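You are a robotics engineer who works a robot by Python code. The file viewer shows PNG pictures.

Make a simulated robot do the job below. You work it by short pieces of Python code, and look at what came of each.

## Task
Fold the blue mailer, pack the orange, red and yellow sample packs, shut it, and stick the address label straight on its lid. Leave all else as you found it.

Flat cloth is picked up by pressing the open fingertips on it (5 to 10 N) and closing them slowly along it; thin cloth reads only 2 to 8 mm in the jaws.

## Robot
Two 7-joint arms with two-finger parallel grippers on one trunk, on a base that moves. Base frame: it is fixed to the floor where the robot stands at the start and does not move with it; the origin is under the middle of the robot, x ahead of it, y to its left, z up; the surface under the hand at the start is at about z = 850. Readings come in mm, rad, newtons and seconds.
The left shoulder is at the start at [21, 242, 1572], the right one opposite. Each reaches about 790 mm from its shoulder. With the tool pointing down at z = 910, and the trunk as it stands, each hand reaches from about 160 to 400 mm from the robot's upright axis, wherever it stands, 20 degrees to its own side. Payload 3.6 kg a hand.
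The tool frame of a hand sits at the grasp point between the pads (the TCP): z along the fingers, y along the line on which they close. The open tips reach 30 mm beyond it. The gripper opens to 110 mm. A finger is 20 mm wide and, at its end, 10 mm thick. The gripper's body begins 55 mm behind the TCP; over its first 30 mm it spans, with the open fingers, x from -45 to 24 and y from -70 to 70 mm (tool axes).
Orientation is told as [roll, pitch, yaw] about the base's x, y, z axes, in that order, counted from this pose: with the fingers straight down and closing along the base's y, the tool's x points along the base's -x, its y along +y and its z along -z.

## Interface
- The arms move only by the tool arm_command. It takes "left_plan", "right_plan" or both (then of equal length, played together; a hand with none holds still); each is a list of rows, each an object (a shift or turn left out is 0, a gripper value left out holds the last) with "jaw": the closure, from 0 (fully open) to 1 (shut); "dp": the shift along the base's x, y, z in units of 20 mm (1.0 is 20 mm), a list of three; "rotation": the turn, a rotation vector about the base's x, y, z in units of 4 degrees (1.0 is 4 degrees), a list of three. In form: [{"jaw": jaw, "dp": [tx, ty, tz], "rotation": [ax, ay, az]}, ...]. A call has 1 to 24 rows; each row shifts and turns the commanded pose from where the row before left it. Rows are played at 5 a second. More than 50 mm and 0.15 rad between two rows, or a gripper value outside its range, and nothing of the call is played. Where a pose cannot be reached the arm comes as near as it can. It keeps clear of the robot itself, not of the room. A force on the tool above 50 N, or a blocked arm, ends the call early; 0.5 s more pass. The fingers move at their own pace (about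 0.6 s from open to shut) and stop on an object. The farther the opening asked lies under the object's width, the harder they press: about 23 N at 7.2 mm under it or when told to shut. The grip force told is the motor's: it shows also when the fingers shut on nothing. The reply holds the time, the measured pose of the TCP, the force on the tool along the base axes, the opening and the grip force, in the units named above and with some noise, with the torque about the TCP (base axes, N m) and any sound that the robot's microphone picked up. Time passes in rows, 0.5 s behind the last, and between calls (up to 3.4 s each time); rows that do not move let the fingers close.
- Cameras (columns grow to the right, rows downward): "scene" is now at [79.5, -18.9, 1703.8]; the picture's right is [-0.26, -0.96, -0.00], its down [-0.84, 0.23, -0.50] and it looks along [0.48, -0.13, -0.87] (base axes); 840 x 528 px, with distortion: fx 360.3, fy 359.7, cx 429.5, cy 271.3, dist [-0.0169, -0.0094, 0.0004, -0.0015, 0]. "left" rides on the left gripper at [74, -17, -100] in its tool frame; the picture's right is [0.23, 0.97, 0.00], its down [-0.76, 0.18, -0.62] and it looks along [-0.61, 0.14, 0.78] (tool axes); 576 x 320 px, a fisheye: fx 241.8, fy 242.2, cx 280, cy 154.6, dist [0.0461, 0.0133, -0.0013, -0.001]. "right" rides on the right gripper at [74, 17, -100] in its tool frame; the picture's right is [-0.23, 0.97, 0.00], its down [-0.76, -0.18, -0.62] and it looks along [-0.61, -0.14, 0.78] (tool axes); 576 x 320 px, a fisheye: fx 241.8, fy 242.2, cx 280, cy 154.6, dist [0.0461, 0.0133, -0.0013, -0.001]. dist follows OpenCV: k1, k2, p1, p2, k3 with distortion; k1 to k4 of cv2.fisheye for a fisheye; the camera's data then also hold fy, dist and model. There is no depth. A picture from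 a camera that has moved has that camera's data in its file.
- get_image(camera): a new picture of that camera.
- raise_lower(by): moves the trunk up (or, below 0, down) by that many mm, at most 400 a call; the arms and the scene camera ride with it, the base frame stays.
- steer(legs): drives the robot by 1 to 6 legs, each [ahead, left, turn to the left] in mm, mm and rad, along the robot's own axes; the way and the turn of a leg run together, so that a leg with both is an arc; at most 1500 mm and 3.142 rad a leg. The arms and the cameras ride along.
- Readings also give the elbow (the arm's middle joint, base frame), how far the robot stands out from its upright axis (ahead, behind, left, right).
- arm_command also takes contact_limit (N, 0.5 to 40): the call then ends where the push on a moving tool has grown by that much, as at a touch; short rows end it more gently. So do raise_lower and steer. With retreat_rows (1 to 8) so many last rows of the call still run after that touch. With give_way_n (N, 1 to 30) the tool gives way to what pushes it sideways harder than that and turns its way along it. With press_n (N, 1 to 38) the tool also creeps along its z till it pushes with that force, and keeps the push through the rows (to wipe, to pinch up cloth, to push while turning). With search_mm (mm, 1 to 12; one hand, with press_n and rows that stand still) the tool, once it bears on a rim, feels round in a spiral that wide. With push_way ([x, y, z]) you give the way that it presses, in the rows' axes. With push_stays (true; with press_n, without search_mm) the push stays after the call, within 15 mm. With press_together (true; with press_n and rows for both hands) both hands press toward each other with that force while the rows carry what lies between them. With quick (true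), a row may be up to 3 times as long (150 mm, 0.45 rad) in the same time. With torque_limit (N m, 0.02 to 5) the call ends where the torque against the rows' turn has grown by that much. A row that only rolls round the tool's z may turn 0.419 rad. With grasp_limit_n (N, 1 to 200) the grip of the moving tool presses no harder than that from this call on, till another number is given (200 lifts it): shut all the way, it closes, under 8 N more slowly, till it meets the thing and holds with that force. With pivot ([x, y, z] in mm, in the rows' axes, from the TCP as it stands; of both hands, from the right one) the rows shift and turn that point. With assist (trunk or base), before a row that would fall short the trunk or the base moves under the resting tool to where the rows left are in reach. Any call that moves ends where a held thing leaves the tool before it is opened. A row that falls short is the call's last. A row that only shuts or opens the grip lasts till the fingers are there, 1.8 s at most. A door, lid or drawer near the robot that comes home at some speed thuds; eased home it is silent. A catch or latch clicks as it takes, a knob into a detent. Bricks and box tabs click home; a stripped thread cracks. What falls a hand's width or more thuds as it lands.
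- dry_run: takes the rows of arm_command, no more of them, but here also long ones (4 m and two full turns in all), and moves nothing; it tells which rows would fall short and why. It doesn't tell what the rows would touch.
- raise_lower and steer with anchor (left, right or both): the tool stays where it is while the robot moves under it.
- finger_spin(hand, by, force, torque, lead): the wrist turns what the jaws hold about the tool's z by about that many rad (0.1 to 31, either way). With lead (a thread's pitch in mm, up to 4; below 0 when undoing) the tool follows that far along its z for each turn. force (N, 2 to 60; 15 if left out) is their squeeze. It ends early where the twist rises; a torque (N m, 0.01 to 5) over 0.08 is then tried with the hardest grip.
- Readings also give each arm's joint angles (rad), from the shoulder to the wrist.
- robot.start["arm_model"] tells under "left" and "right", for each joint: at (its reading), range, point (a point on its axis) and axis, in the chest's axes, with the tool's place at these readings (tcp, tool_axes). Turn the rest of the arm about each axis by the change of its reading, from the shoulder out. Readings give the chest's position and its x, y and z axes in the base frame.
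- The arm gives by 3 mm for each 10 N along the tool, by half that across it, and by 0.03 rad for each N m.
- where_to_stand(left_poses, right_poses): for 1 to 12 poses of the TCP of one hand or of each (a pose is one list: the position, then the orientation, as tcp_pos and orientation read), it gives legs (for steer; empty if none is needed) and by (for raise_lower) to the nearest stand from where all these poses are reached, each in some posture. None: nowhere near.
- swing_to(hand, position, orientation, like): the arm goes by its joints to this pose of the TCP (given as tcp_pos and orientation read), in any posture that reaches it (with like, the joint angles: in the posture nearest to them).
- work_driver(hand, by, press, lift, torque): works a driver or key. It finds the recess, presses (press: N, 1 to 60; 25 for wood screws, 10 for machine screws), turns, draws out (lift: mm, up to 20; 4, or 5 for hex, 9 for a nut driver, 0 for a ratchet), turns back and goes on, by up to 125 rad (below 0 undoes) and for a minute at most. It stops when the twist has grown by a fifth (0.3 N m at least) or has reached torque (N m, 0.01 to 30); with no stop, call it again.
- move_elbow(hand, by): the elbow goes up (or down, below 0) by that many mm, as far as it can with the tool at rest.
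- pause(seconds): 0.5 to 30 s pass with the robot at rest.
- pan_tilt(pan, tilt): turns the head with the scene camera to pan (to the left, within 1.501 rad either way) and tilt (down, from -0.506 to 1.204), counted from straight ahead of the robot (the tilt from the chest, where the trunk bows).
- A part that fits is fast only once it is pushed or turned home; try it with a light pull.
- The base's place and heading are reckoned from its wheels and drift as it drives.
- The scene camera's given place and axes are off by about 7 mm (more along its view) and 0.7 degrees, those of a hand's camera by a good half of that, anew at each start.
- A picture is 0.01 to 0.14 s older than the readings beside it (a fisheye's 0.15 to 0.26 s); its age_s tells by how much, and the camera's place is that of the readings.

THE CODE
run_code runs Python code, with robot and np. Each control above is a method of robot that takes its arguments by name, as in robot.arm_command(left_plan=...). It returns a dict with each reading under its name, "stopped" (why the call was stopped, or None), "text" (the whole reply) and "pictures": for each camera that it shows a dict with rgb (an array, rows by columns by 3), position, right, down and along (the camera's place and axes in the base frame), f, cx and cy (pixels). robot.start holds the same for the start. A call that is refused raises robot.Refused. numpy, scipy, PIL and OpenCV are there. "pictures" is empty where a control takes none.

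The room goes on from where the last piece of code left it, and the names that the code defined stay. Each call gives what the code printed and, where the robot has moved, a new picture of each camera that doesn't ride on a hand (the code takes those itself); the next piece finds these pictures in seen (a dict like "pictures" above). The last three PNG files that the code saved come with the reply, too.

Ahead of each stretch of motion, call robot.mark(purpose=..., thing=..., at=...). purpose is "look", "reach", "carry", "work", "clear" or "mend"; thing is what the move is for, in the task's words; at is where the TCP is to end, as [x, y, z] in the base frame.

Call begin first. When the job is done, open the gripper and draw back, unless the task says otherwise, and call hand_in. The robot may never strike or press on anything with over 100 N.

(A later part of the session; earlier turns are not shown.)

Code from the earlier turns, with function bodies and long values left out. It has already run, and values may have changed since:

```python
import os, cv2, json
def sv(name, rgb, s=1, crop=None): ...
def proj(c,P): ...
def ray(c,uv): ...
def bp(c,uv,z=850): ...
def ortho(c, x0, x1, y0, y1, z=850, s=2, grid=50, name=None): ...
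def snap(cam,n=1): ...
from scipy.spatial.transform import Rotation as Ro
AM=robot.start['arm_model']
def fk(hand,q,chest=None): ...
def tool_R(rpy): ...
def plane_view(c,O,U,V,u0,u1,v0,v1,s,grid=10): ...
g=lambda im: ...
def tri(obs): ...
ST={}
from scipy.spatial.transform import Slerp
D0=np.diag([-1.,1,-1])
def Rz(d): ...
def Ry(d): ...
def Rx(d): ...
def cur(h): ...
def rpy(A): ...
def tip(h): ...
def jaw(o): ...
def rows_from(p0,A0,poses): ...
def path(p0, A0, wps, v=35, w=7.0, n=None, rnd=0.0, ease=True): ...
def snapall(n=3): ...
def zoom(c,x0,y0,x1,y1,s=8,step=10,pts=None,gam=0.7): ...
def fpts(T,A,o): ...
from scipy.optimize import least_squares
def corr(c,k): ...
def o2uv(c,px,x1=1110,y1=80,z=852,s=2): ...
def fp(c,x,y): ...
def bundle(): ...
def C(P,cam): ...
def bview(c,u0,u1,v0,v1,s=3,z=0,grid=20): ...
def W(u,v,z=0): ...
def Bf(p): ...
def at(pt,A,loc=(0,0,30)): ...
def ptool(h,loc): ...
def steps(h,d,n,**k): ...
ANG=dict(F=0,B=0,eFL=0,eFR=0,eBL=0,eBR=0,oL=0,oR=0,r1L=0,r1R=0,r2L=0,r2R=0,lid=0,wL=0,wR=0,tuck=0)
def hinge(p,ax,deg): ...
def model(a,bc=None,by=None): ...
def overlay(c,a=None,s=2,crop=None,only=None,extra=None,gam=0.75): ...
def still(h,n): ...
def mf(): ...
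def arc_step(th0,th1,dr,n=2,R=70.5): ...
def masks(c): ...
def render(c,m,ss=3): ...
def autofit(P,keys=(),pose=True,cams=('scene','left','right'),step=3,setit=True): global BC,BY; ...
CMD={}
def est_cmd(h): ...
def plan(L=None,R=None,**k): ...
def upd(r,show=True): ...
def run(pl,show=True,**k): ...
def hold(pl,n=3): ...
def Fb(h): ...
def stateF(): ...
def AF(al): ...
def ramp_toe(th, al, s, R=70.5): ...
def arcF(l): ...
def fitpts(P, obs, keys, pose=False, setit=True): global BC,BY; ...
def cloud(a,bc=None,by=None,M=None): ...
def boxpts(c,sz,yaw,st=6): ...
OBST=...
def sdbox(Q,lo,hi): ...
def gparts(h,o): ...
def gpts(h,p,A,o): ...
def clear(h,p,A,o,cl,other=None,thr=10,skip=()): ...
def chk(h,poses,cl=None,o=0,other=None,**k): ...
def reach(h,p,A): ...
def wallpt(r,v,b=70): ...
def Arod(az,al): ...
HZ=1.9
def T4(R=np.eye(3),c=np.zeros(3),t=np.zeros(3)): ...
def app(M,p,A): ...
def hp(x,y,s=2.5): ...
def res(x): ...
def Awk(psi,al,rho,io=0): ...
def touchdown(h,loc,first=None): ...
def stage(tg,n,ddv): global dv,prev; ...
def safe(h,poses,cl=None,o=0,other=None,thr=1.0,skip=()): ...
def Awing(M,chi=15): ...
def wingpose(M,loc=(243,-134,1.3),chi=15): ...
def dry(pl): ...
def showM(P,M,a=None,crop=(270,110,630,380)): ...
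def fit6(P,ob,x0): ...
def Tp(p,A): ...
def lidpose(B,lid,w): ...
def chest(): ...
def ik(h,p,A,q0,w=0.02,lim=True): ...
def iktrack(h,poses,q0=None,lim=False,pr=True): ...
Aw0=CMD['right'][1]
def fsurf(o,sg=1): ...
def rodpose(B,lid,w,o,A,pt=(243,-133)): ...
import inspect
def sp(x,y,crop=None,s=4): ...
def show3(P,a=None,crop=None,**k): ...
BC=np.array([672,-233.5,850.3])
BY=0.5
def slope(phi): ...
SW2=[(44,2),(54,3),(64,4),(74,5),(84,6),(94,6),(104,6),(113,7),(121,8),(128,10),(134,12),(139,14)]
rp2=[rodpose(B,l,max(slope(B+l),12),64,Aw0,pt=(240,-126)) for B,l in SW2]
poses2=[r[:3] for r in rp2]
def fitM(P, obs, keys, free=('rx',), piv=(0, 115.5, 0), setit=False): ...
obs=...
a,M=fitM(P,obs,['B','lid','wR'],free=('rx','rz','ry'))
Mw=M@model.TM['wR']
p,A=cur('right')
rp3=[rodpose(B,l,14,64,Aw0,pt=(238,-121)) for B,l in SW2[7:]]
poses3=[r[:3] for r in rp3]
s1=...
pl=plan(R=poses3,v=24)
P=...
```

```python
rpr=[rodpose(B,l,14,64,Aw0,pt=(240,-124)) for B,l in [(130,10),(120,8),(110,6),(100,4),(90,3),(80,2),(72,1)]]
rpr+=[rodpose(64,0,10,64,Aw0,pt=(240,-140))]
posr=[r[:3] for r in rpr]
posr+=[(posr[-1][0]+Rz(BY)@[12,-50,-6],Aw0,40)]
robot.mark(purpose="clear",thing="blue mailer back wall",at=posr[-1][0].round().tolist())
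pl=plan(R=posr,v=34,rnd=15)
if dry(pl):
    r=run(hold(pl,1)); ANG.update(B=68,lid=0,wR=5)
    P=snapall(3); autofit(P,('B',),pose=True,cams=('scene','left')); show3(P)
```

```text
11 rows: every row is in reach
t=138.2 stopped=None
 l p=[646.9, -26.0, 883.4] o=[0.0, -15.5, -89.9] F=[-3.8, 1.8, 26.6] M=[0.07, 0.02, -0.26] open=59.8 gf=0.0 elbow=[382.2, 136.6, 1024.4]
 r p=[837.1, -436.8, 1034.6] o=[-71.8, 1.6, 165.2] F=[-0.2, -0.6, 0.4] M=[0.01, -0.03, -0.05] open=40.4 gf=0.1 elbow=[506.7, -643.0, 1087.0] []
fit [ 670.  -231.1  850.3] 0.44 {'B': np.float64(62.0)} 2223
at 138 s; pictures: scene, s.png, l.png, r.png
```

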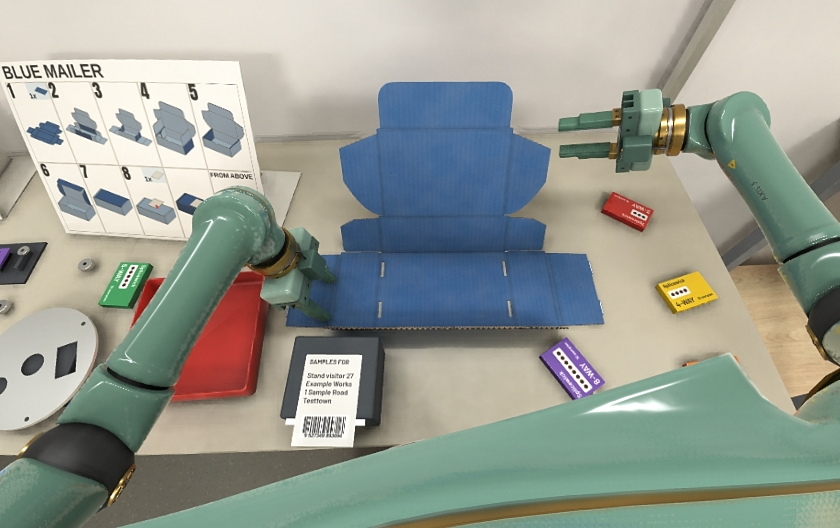

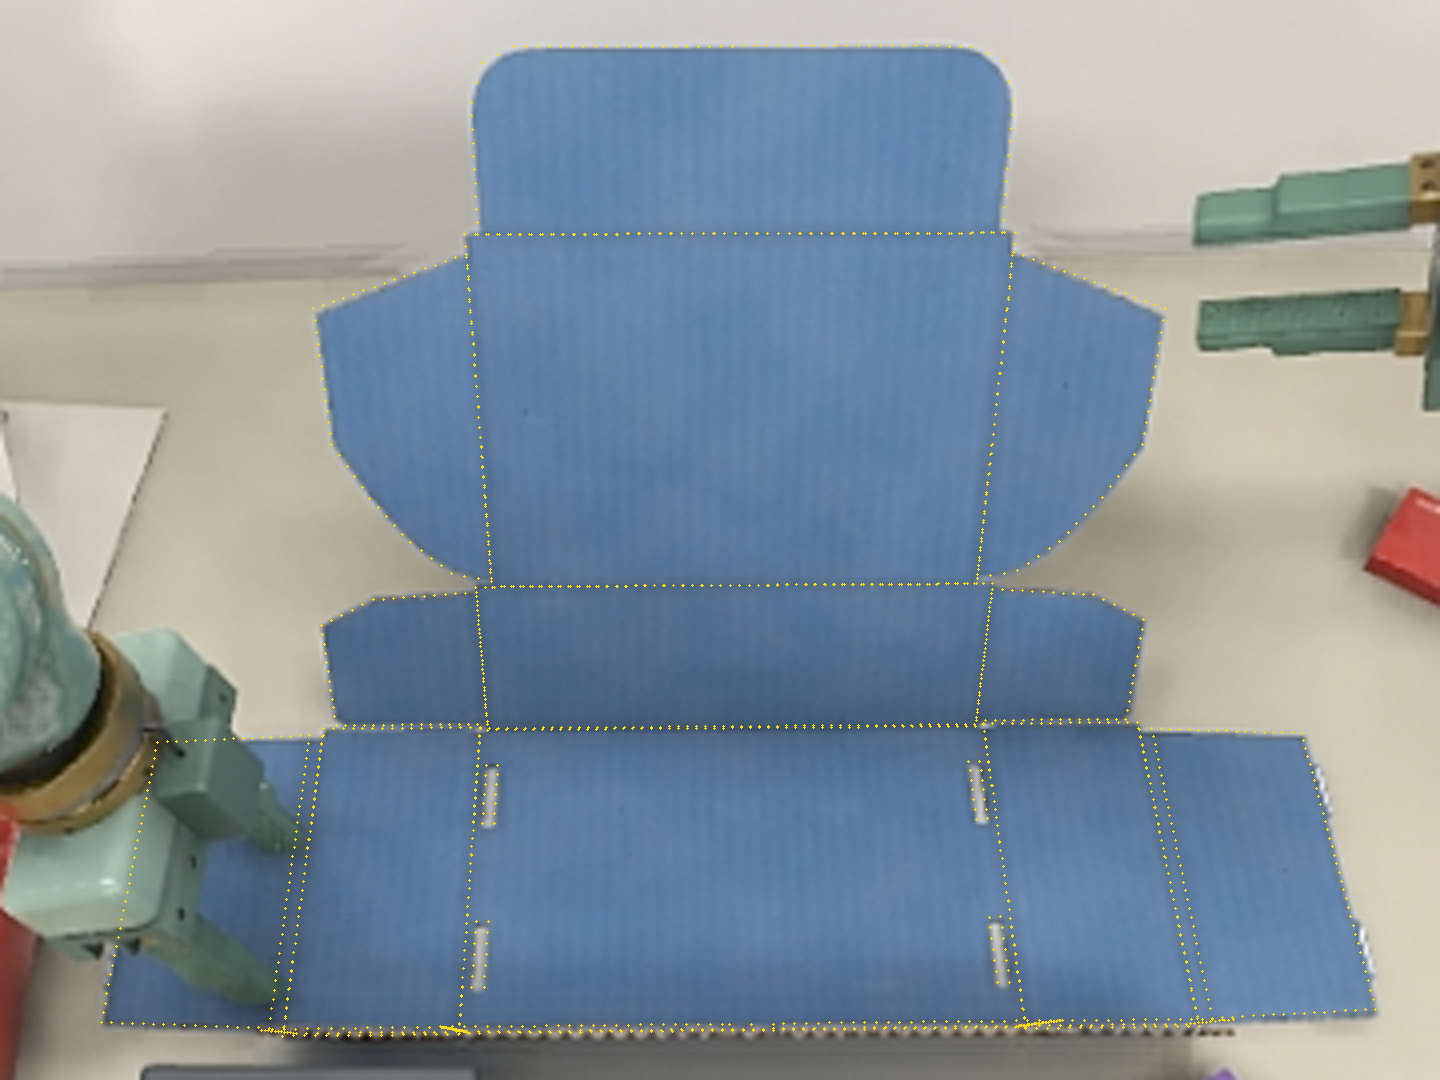

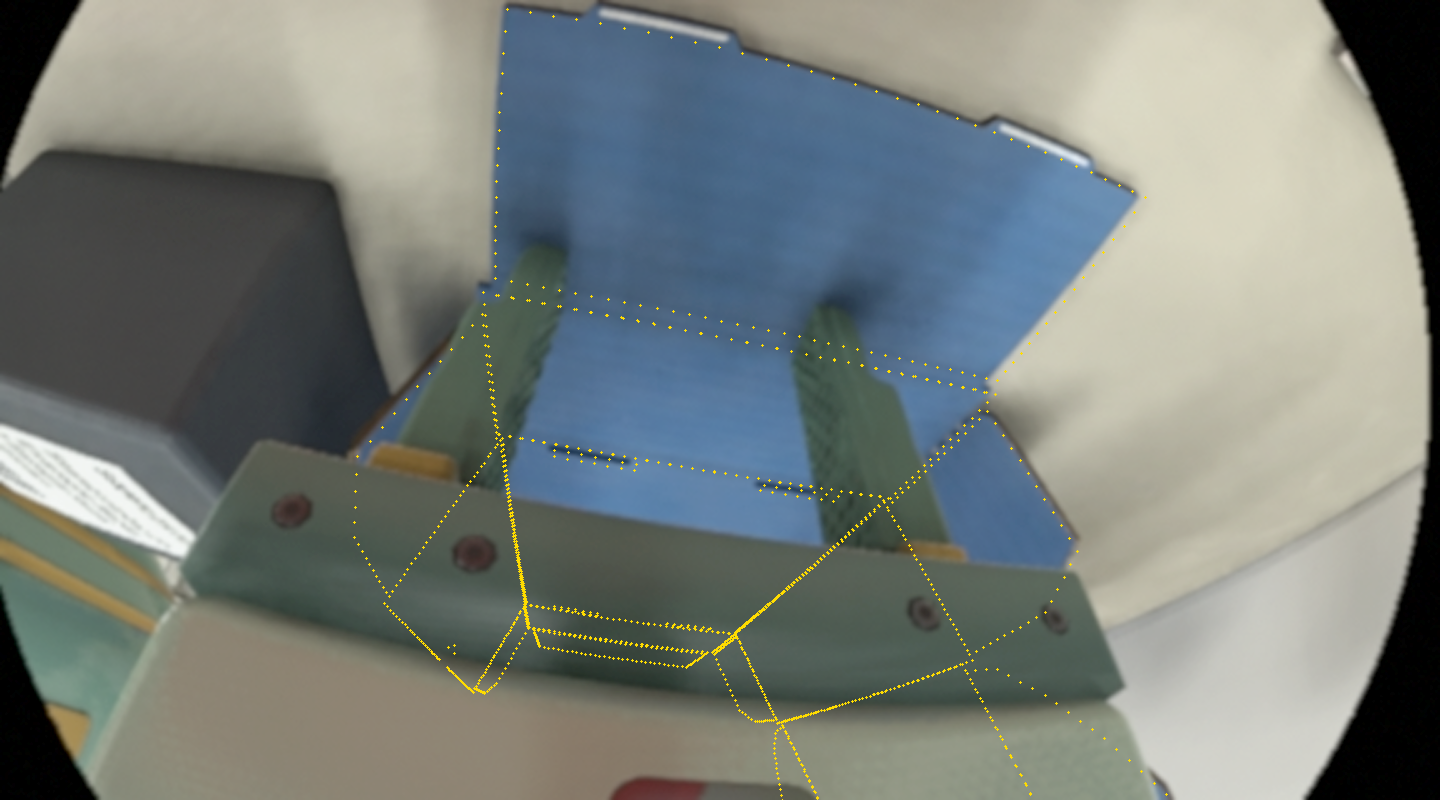

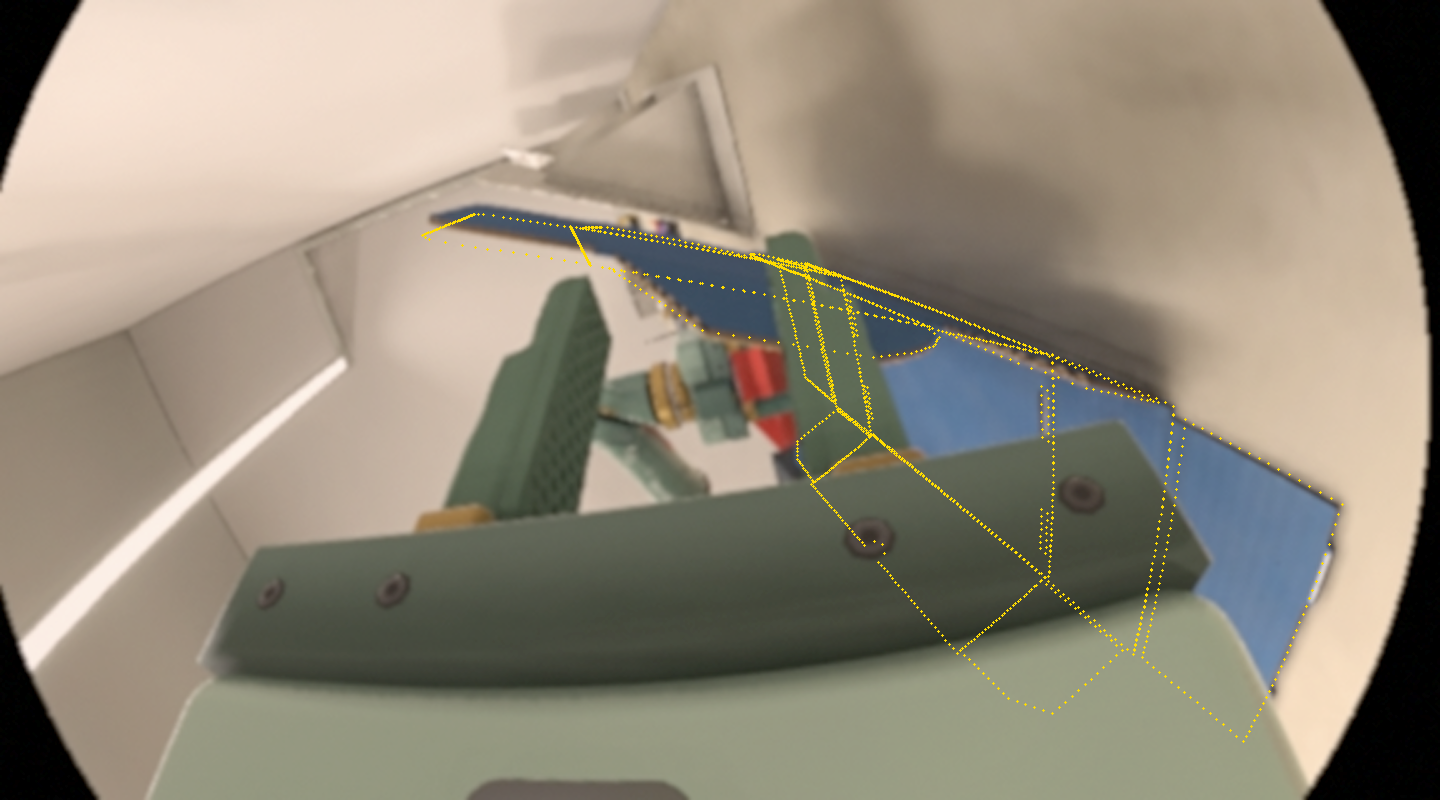

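```python
for k,v in OBST.items(): print(k,len(v),v.min(0).round(),v.max(0).round())
cp=np.array(ST['chest position']); cR=np.array(ST['chest axes']).T
for h in('left','right'): print(h,(cp+cR@np.array(AM[h]['point'][1])).round(), np.round(AM[h]['range'],2).tolist())
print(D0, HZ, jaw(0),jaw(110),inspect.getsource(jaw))
c=OBST['card']; print(c[np.argsort(c[:,1])[:400:20]].round())
print({k:v for k,v in ST.items() if 'stands' in k or 'trunk' in k or 'robot' in k})
```

```text
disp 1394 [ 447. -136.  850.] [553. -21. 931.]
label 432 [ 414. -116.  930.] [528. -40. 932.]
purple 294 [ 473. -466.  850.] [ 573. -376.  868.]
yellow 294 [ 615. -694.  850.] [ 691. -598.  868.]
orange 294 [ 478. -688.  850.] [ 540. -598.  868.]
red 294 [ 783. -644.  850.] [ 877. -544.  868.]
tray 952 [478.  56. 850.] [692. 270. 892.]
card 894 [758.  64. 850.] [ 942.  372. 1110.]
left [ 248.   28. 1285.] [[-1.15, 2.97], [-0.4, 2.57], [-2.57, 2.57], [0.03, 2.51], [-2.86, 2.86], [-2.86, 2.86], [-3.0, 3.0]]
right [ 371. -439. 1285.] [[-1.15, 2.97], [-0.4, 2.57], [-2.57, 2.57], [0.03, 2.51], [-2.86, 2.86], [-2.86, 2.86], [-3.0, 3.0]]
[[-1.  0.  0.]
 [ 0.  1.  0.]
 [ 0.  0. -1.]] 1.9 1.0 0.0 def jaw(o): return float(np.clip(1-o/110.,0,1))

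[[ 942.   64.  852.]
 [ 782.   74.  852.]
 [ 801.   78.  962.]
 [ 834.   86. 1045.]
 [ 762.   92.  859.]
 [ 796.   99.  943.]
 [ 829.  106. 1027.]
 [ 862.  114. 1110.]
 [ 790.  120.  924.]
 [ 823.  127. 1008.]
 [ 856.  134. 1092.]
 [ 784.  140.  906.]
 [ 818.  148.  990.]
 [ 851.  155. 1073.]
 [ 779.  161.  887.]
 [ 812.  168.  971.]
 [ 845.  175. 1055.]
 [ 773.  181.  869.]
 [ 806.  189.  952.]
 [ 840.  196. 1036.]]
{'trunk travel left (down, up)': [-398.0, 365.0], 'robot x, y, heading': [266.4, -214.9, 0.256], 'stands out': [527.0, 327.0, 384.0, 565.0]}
at 138 s; pictures: none, as the robot has not moved
```

```python
def Abk(B,t=15,by=None):
    h=np.array([np.cos(np.radians(B)),0,np.sin(np.radians(B))]); v=np.array([0,1.,0]); c,s=np.cos(np.radians(t)),np.sin(np.radians(t))
    z=v*c-h*s; x=h*c+v*s; return Rz(BY if by is None else by)@np.array([x,np.cross(z,x),z]).T
def bkpose(B,a=57,vt=-93,t=15,bc=None,by=None):
    aa=dict(ANG); aa['B']=B; model(aa,bc,by); A=Abk(B,t,by)
    return at((model.TM['B']@[74+a,vt,1.35,1])[:3],A),A
ANG.update(B=62,lid=-0.5,wR=5)
for a_,vt,t in[(57,-93,15),(57,-90,12),(55,-90,15),(58,-90,18),(56,-92,10)]:
    p,A=bkpose(62,a_,vt,t); print(a_,vt,t,Bf(p).round(),clear('right',p,A,3,cloud(ANG),thr=12),round(reach('right',p,A)))
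    p,A=bkpose(62,a_,vt,t,BC+[-5,-70,0]); print('   ',clear('right',p,A,3,{},thr=14),round(reach('right',p,A)))
p,A=bkpose(62,57,-92,14)
wr=[(bkpose(62,110,-205,14)[0]+[5,0,0],Slerp([0,1],Ro.from_matrix([Aw0,A]))([0.8])[0].as_matrix(),36),(bkpose(62,66,-190,14)[0],A,36),(p,A,36)]
ps=path(*CMD['right'],wr,v=30,w=8,rnd=18)
chk('right',ps,thr=8); iktrack('right',ps);
```

```text
57 -93 15 [ 105. -122.   59.] ['f+/B 1', 'f-/B 2', 't+/B 8', 't-/B 8', 'f+/lid 1', 'f-/lid 2', 'f+/eBR 1', 'f-/eBR 2', 't+/eBR 1', 't-/eBR 2', 'body/eBR 3', 'sidebox/eBR 1', 'f+/wR 3', 'f-/wR 2', 't+/wR 3', 't-/wR 2'] 551
    [] 564
57 -90 12 [ 104. -119.   57.] ['f+/B 1', 'f-/B 2', 't+/B 6', 't-/B 6', 'f+/lid 1', 'f-/lid 2', 'f+/eBR 1', 'f-/eBR 2', 't+/eBR 1', 't-/eBR 2', 'body/eBR -1', 'sidebox/eBR -2', 'f+/wR 3', 'f-/wR 3', 't+/wR 4', 't-/wR 3'] 553
    [] 566
55 -90 15 [ 104. -119.   57.] ['f+/B 1', 'f-/B 2', 't+/B 5', 't-/B 5', 'f+/lid 2', 'f-/lid 2', 't+/lid 11', 't-/lid 11', 'f+/eBR 1', 'f-/eBR 2', 't+/eBR 1', 't-/eBR 2', 'body/eBR 0', 'sidebox/eBR -2', 'f+/wR 4', 'f-/wR 3', 't+/wR 4', 't-/wR 3'] 551
    [] 563
58 -90 18 [ 106. -119.   61.] ['f+/B 1', 'f-/B 2', 't+/B 5', 't-/B 5', 'f+/lid 1', 'f-/lid 2', 't+/lid 11', 't-/lid 11', 'f+/eBR 1', 'f-/eBR 2', 't+/eBR 1', 't-/eBR 2', 'body/eBR 6', 'sidebox/eBR -0', 'f+/wR 1', 'f-/wR 1', 't+/wR 2', 't-/wR -0', 'body/wR 11'] 548
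    [] 560
56 -92 10 [ 103. -122.   56.] ['f+/B 1', 'f-/B 2', 't+/B 8', 't-/B 8', 'f+/lid 2', 'f-/lid 3', 'f+/eBR 1', 'f-/eBR 2', 't+/eBR 1', 't-/eBR 2', 'body/eBR -2', 'sidebox/eBR -1', 'f+/wR 5', 'f-/wR 5', 't+/wR 6', 't-/wR 5'] 555
    ['body/red 14', 'wrist/red 7', 'body/table 14', 'sidebox/table 12'] 568
  right 13 ['body/eBR 1', 'sidebox/eBR -0']
[ 0.29  0.82 -0.03  1.4   2.43 -1.43 -2.61] 0.0 0.0 [ 502. -639. 1082.]
[ 0.3   0.78 -0.01  1.34  2.47 -1.52 -2.75] 0.0 0.0 [ 503. -631. 1075.]
[ 0.31  0.75  0.    1.27  2.51 -1.62 -2.88] 0.0 0.0 [ 506. -624. 1070.]
[ 0.33  0.72  0.01  1.2   2.55 -1.72 -3.01] 0.0 0.0 [ 510. -616. 1067.]
[ 0.36  0.7   0.02  1.12  2.59 -1.82 -3.13] 0.0 0.0 [ 516. -609. 1065.]
[ 0.4   0.68  0.02  1.04  2.62 -1.93 -3.25] 0.0 0.0 [ 523. -603. 1065.]
[ 0.44  0.66  0.01  0.95  2.65 -2.03 -3.36] 0.0 0.0 [ 531. -596. 1066.]
[ 0.47  0.65  0.01  0.87  2.66 -2.13 -3.47] 0.0 0.0 [ 539. -589. 1066.]
[ 0.47  0.61  0.02  0.82  2.65 -2.2  -3.6 ] 0.0 0.0 [ 539. -581. 1062.]
[ 0.47  0.58  0.03  0.81  2.62 -2.23 -3.72] 0.0 0.0 [ 538. -571. 1055.]
[ 0.43  0.53  0.04  0.88  2.56 -2.16 -3.73] 0.0 0.0 [ 530. -562. 1044.]
[ 0.41  0.49  0.04  0.95  2.49 -2.09 -3.73] 0.0 0.0 [ 525. -551. 1035.]
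[ 0.4   0.44  0.03  1.    2.43 -2.03 -3.73] 0.0 0.0 [ 521. -538. 1028.]
[ 0.4   0.42  0.03  1.02  2.39 -2.   -3.73] 0.0 0.0 [ 519. -531. 1024.]
at 138 s; pictures: none, as the robot has not moved
```

```python
pB,AB=bkpose(62,58,-92,17)
p0,A0=CMD['right']
# total roll about tool z needed (long way)
Rrel=A0.T@AB; tw=np.degrees(np.arctan2(Rrel[1,0]-Rrel[0,1],Rrel[0,0]+Rrel[1,1])); print('twist',tw)
tot=tw+360 if tw<0 else tw-360
pre=bkpose(62,72,-200,17)[0]
n1=12; roll1=tot-np.sign(tot)*38
mid=bkpose(62,105,-208,17)[0]+[4,0,0]
ps=[]
ww=np.r_[0.55,np.ones(n1-2),0.75]; f=np.cumsum(ww)/ww.sum()
for i in range(n1):
    g=f[i]**2.2
    ps.append((p0+(mid-p0)*np.array([g,min(1,f[i]*2),g]),A0@Rz(roll1*f[i]),36))
ps2=path(ps[-1][0],ps[-1][1],[(pre,AB,36),(bkpose(62,60,-170,17)[0],AB,36)],v=28,w=8,rnd=12)
allp=ps+ps2
chk('right',allp,thr=10); qs=iktrack('right',allp)
rows=rows_from(p0,A0,allp); print([round(np.linalg.norm(r['rotation'])*4,1) for r in rows])
pl={'right_plan':rows}; ok=dry(pl)
```

```text
twist -66.06469298428013
[ 0.29  0.88 -0.09  1.43  2.45 -1.35 -2.35] 0.0 0.0 [ 502. -651. 1095.]
[ 0.3   0.95 -0.17  1.42  2.53 -1.29 -2.03] 0.0 0.0 [ 503. -663. 1109.]
[ 0.32  1.01 -0.26  1.41  2.61 -1.24 -1.71] 0.0 0.0 [ 505. -672. 1124.]
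[ 0.34  1.06 -0.35  1.39  2.7  -1.21 -1.39] 0.0 0.0 [ 506. -680. 1136.]
[ 0.36  1.11 -0.44  1.38  2.78 -1.18 -1.07] 0.0 0.0 [ 507. -686. 1147.]
[ 0.39  1.14 -0.52  1.36  2.86 -1.16 -0.75] 0.0 0.0 [ 509. -690. 1156.]
[ 0.42  1.17 -0.62  1.36  2.93 -1.13 -0.42] 0.0 0.0 [ 510. -692. 1163.]
[ 0.45  1.18 -0.7   1.35  2.99 -1.11 -0.1 ] 0.0 0.0 [ 512. -693. 1167.]
[ 0.48  1.19 -0.79  1.34  3.05 -1.09  0.23] 0.0 0.0 [ 513. -693. 1170.]
[ 0.51  1.2  -0.87  1.33  3.11 -1.08  0.55] 0.0 0.0 [ 515. -693. 1171.]
[ 0.54  1.2  -0.95  1.32  3.17 -1.07  0.88] 0.0 0.0 [ 517. -692. 1170.]
[ 0.55  1.19 -1.01  1.3   3.21 -1.07  1.12] 0.0 0.0 [ 518. -690. 1169.]
[ 0.59  1.18 -1.04  1.27  3.2  -1.12  1.21] 0.0 0.0 [ 523. -687. 1168.]
[ 0.64  1.15 -1.09  1.21  3.2  -1.22  1.38] 0.0 0.0 [ 531. -680. 1164.]
[ 0.69  1.11 -1.13  1.13  3.21 -1.34  1.54] 0.0 0.0 [ 540. -671. 1159.]
[ 0.73  1.07 -1.17  1.05  3.23 -1.46  1.69] 0.0 0.0 [ 549. -661. 1154.]
[ 0.77  1.01 -1.2   0.95  3.27 -1.6   1.84] 0.0 0.0 [ 559. -648. 1147.]
[ 0.8   0.95 -1.23  0.84  3.33 -1.75  1.99] 0.0 0.0 [ 569. -633. 1139.]
[ 0.79  0.92 -1.25  0.84  3.32 -1.73  2.02] 0.0 0.0 [ 572. -626. 1133.]
[ 0.79  0.92 -1.25  0.88  3.3  -1.67  1.99] 0.0 0.0 [ 571. -625. 1131.]
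[np.float64(12.5), np.float64(22.6), np.float64(22.6), np.float64(22.6), np.float64(22.6), np.float64(22.6), np.float64(22.6), np.float64(22.6), np.float64(22.6), np.float64(22.6), np.float64(22.6), np.float64(17.0), np.float64(4.1), np.float64(7.5), np.float64(7.5), np.float64(7.5), np.float64(7.5), np.float64(7.5), np.float64(2.4), np.float64(0.0)]
20 rows: every row is in reach
at 138 s; pictures: scene
```

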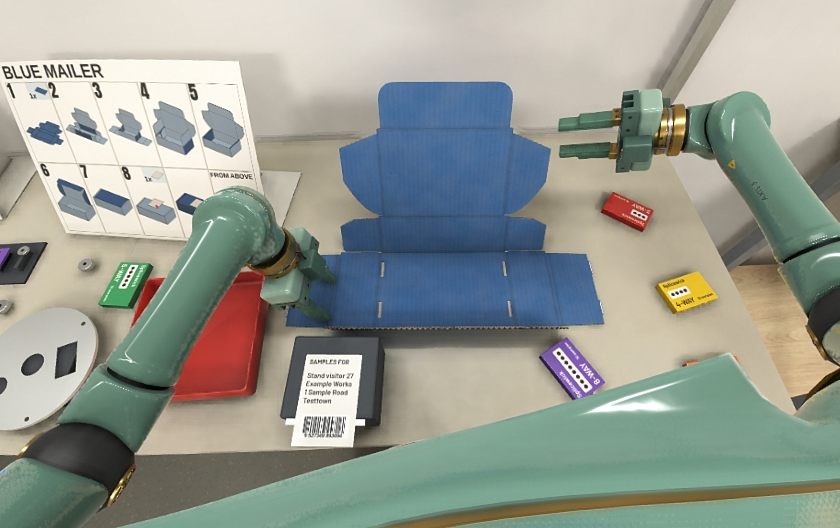

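```python
def tipsurf(o=0):
    return np.vstack([fsurf(o,1),fsurf(o,-1)])
PANEL={}
def poly_of(n):
    a0={k:0 for k in ANG}; m=model(a0,np.zeros(3),0); return m[n][:,:2].astype(np.float32)
for n in['F','B','lid','tuck','eFL','eFR','eBL','eBR','oL','oR','rL','rR','iL','iR','wL','wR']: PANEL[n]=poly_of(n)
def push_pose(n,pt,A,a,o=0,loc=(0,0,30),pts=None):
    # put tool point loc on the outer (under) face of panel n at blank coords pt, then back off along the normal till it just touches
    aa=dict(ANG); aa.update(a); model(aa); M=model.TM[n]
    p=at((M@[pt[0],pt[1],0,1])[:3],A,loc); S=tipsurf(o) if pts is None else pts
    for it in range(2):
        Q=(S@A.T+p-M[:3,3])@M[:3,:3]
        ins=np.array([cv2.pointPolygonTest(PANEL[n],(float(x),float(y)),False)>=0 for x,y in Q[:,:2]])
        p=p-M[:3,2]*Q[ins,2].max()
    return p,A,o,aa
ALp=Rz(BY)@Rx(-20)@D0
FS=[70,80,92,105,118,130,142,153,163,171]
fp=[push_pose('F',(-74-(48 if F<100 else 54),-50),ALp,dict(F=F)) for F in FS]
for r_ in fp: print(r_[3]['F'],Bf(r_[0]+ALp@[0,0,30]).round(),clear('left',*r_[:3],cloud(r_[3]),other=('right',pB,AB,3),thr=6))
est_cmd('left'); pL,AL_=cur('left')
st=fp[0][0]+Rz(BY)@[-7,0,0]
wl=[(pL+[0,0,26],AL_,None),(at(W(-50,170,96),ALp),Rz(BY)@Rx(-17)@Rz(-70)@D0,0),(at(W(-112,-40,92),ALp),ALp,0),(st,ALp,0)]
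psl=path(*CMD['left'],wl,v=30,w=7,n=20,rnd=20)
chk('left',psl[1:],o=60,thr=8,other=[('right',)+q for q in allp[1:]])
pl={'left_plan':rows_from(*CMD['left'],psl),'right_plan':rows}
print([round(np.linalg.norm(r['rotation'])*4,1) for r in pl['left_plan']],[round(np.linalg.norm(r['dp'])*20) for r in pl['left_plan']])
ok=dry(pl)
print(dry({'left_plan':rows_from(*CMD['left'],psl[2::3]+[psl[-1]]+[r_[:3] for r_ in fp])}))
```

```text
70 [-110.  -50.   40.] ['f+/F 1', 'f-/F 1', 't+/F 1', 't-/F 1']
80 [-98. -50.  46.] ['f+/F 1', 'f-/F 1', 't+/F 1', 't-/F 4']
92 [-84. -50.  50.] ['f+/F 1', 'f-/F 1', 't+/F 2']
105 [-72. -50.  57.] ['f+/F 2', 'f-/F 3']
118 [-60. -50.  55.] ['f+/F 2', 'f-/F 3']
130 [-48. -50.  51.] ['f+/F 3', 'f-/F 4']
142 [-38. -50.  44.] ['f+/F 2', 'f-/F 5']
153 [-30. -50.  35.] ['f+/F 2', 'f-/F 5']
163 [-25. -50.  25.] ['f+/F 2', 'f-/F 5']
171 [-22. -50.  17.] ['f+/F 2', 'f-/F 5']
  left 16 ['f+/F 7']
  left 17 ['f+/F 7', 'f-/F 7']
[np.float64(0.2), np.float64(0.9), np.float64(5.8), np.float64(5.8), np.float64(5.8), np.float64(5.8), np.float64(5.8), np.float64(5.8), np.float64(5.8), np.float64(5.8), np.float64(5.8), np.float64(5.8), np.float64(5.8), np.float64(5.8), np.float64(5.8), np.float64(5.8), np.float64(5.8), np.float64(2.4), np.float64(0.0), np.float64(0.0)] [14, 23, 21, 21, 20, 16, 18, 18, 18, 18, 18, 18, 18, 18, 18, 18, 17, 17, 24, 14]
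20 rows: every row is in reach
17 rows: every row is in reach
True
at 138 s; pictures: scene
```

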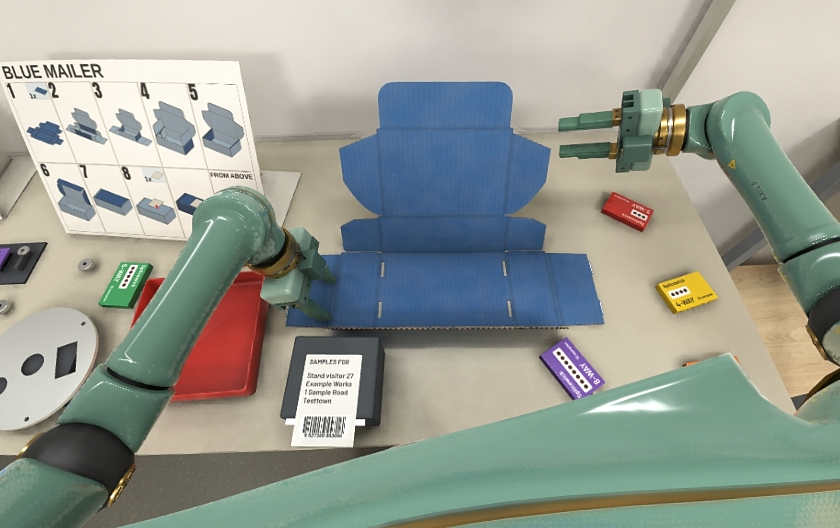

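```python
robot.mark(purpose="reach",thing="blue mailer back wall and front wall",at=pB.round().tolist())
try:
    r=run(hold(pl,1))
    P=snapall(3); show3(P); print(ST['right_joint angles'],ST['left_joint angles'])
except robot.Refused as e: print('refused',e)
```

```text
refused row 1 steps farther than a row can; nothing moved
at 138 s; pictures: scene
```

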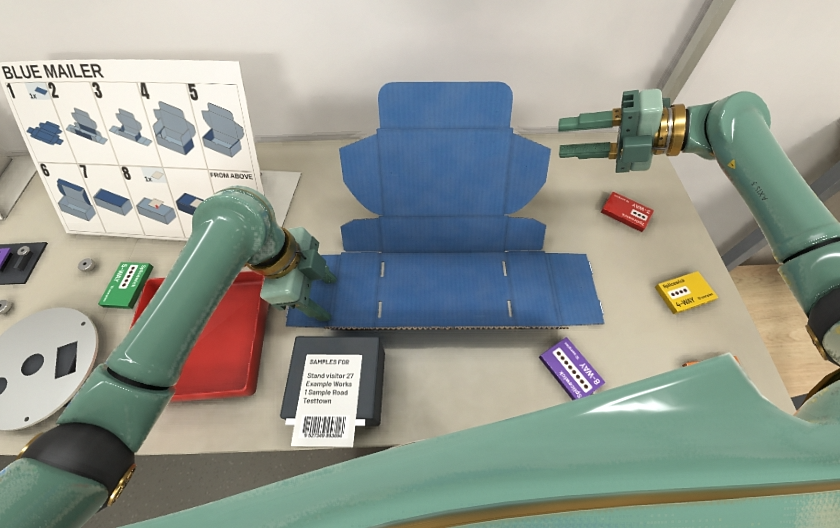

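```python
n1=15
ps=[]; ww=np.r_[0.5,np.ones(n1-2),0.7]; f=np.cumsum(ww)/ww.sum()
for i in range(n1):
    g=f[i]**2.2
    ps.append((p0+(mid-p0)*np.array([g,min(1,f[i]*2),g]),A0@Rz(roll1*f[i]),36))
ps2=path(ps[-1][0],ps[-1][1],[(pre,AB,36),(bkpose(62,60,-170,17)[0],AB,36)],v=28,w=8,rnd=12)
allp=ps+ps2
psl=path(*CMD['left'],wl,v=30,w=7,n=len(allp),rnd=18)
s1=safe('right',allp,thr=6); s2=safe('left',psl[1:],o=60,thr=4,other=[('right',)+q for q in allp[1:]])
pl={'left_plan':rows_from(*CMD['left'],psl),'right_plan':rows_from(p0,A0,allp)}
if s1 and s2 and dry(pl):
    r=run(hold(pl,1),quick=True)
    P=snapall(3); show3(P); print(ST['right_joint angles'],ST['left_joint angles'])
```

```text
23 rows: every row is in reach
t=143.9 stopped=None
 l p=[553.0, -270.1, 913.6] o=[-20.5, 0.1, 0.4] F=[-0.9, 0.4, -0.2] M=[0.0, 0.0, -0.01] open=0.0 gf=16.6 elbow=[409.4, 37.1, 1013.7]
 r p=[779.1, -427.6, 913.2] o=[-61.2, 57.7, -146.6] F=[-0.1, -1.1, 0.0] M=[0.0, -0.01, -0.02] open=36.2 gf=0.0 elbow=[536.9, -586.4, 1064.6] []
[0.45, 0.667, -0.229, 0.901, 2.679, -2.007, 2.433] [0.555, -0.026, -1.19, 1.768, 1.292, -1.99, 1.772]
at 144 s; pictures: scene, s.png, l.png, r.png
```

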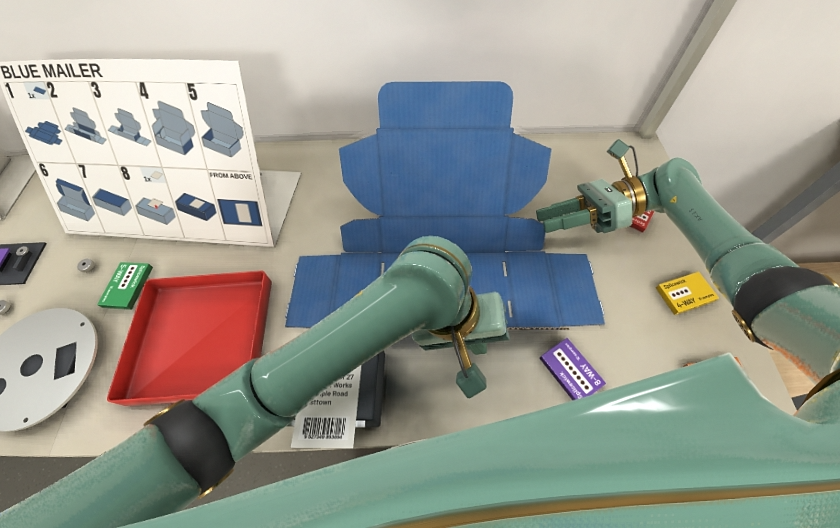

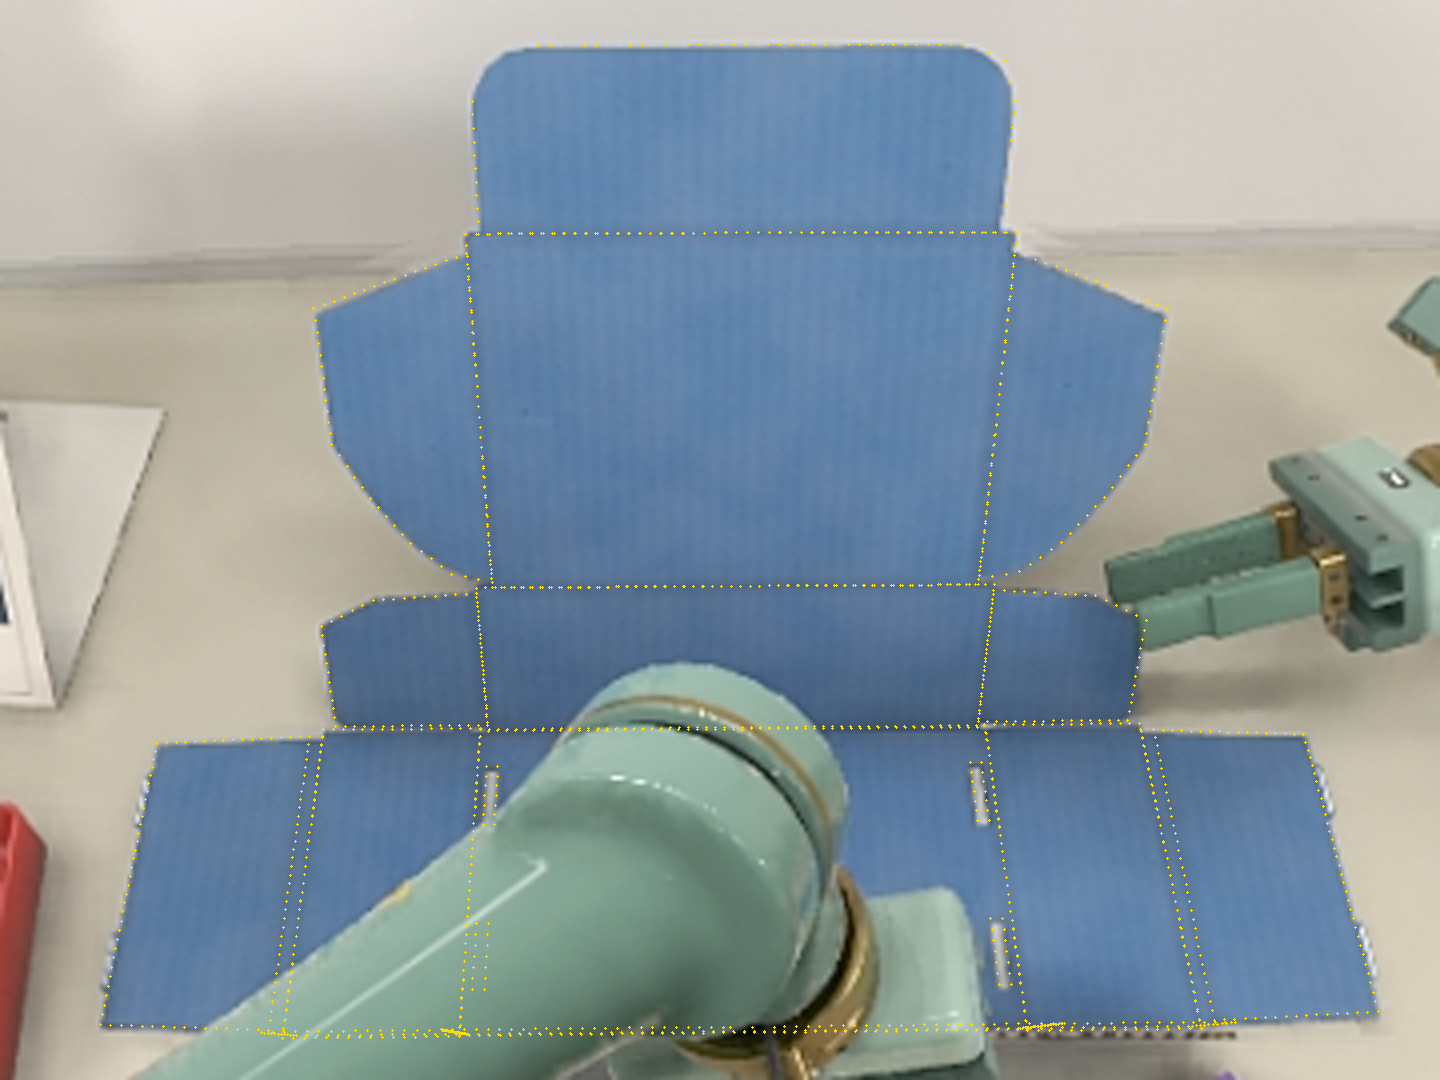

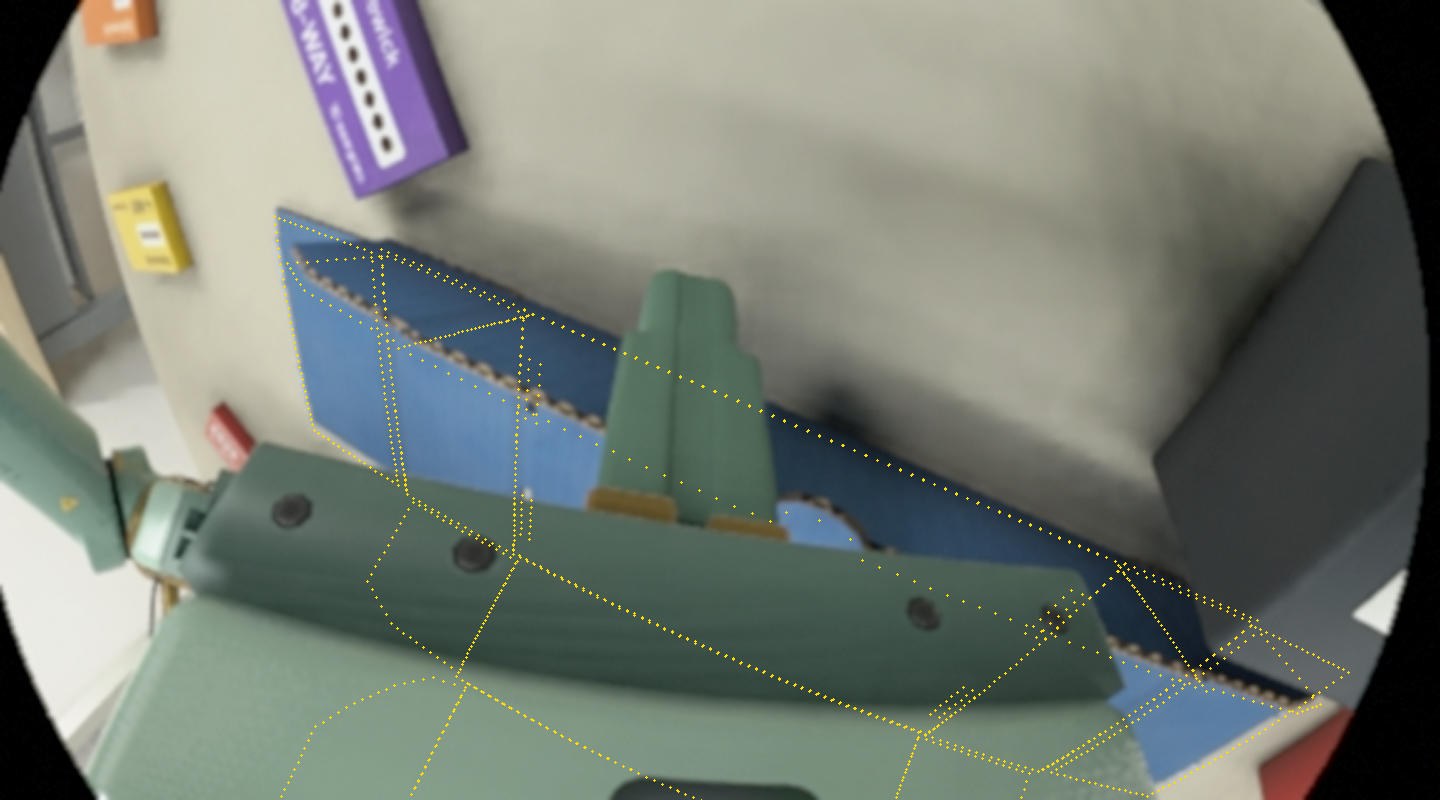

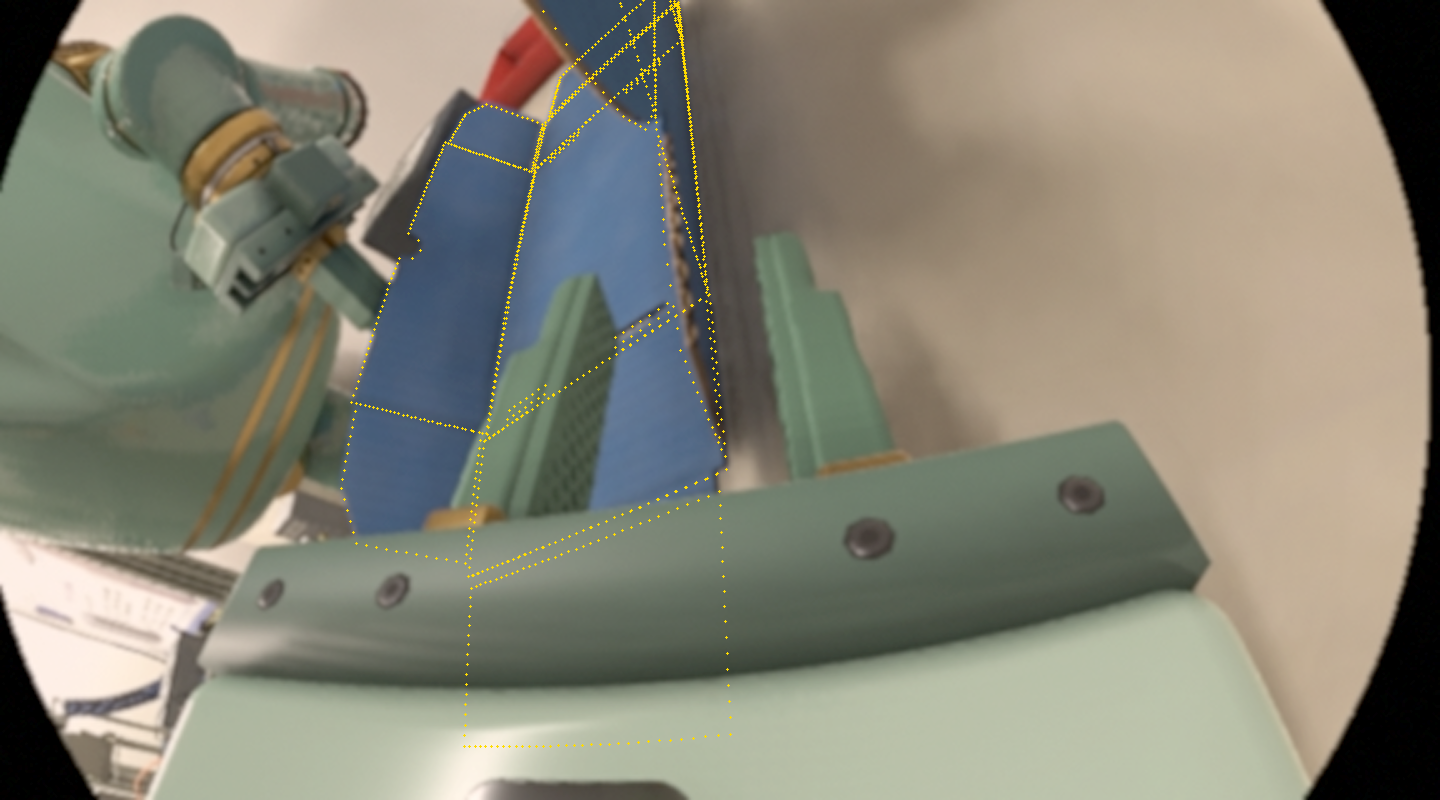

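```python
pl=plan(R=[(pB,AB,16)],v=22)
pl['right_plan']+=[{'jaw':1.0},{}]
if dry(pl):
    r=run(pl)
    P=snapall(3); show3(P); print(Bf(ptool('right',(0,0,30))))
```

```text
7 rows: every row is in reach
t=146.0 stopped=None
 l p=[552.9, -270.0, 913.7] o=[-20.5, 0.1, 0.4] F=[-0.19, -0.14, -0.24] M=[0.01, 0.01, -0.03] open=0.0 gf=16.1 elbow=[409.4, 37.1, 1013.7]
 r p=[777.7, -350.0, 911.5] o=[-61.5, 57.5, -146.7] F=[-0.56, 0.35, 2.27] M=[0.01, 0.16, -0.03] open=2.7 gf=23.3 elbow=[531.0, -564.7, 1043.1] []
[102.5855601  -91.06146784  53.51069933]
at 146 s; pictures: scene, s.png, l.png, r.png
```

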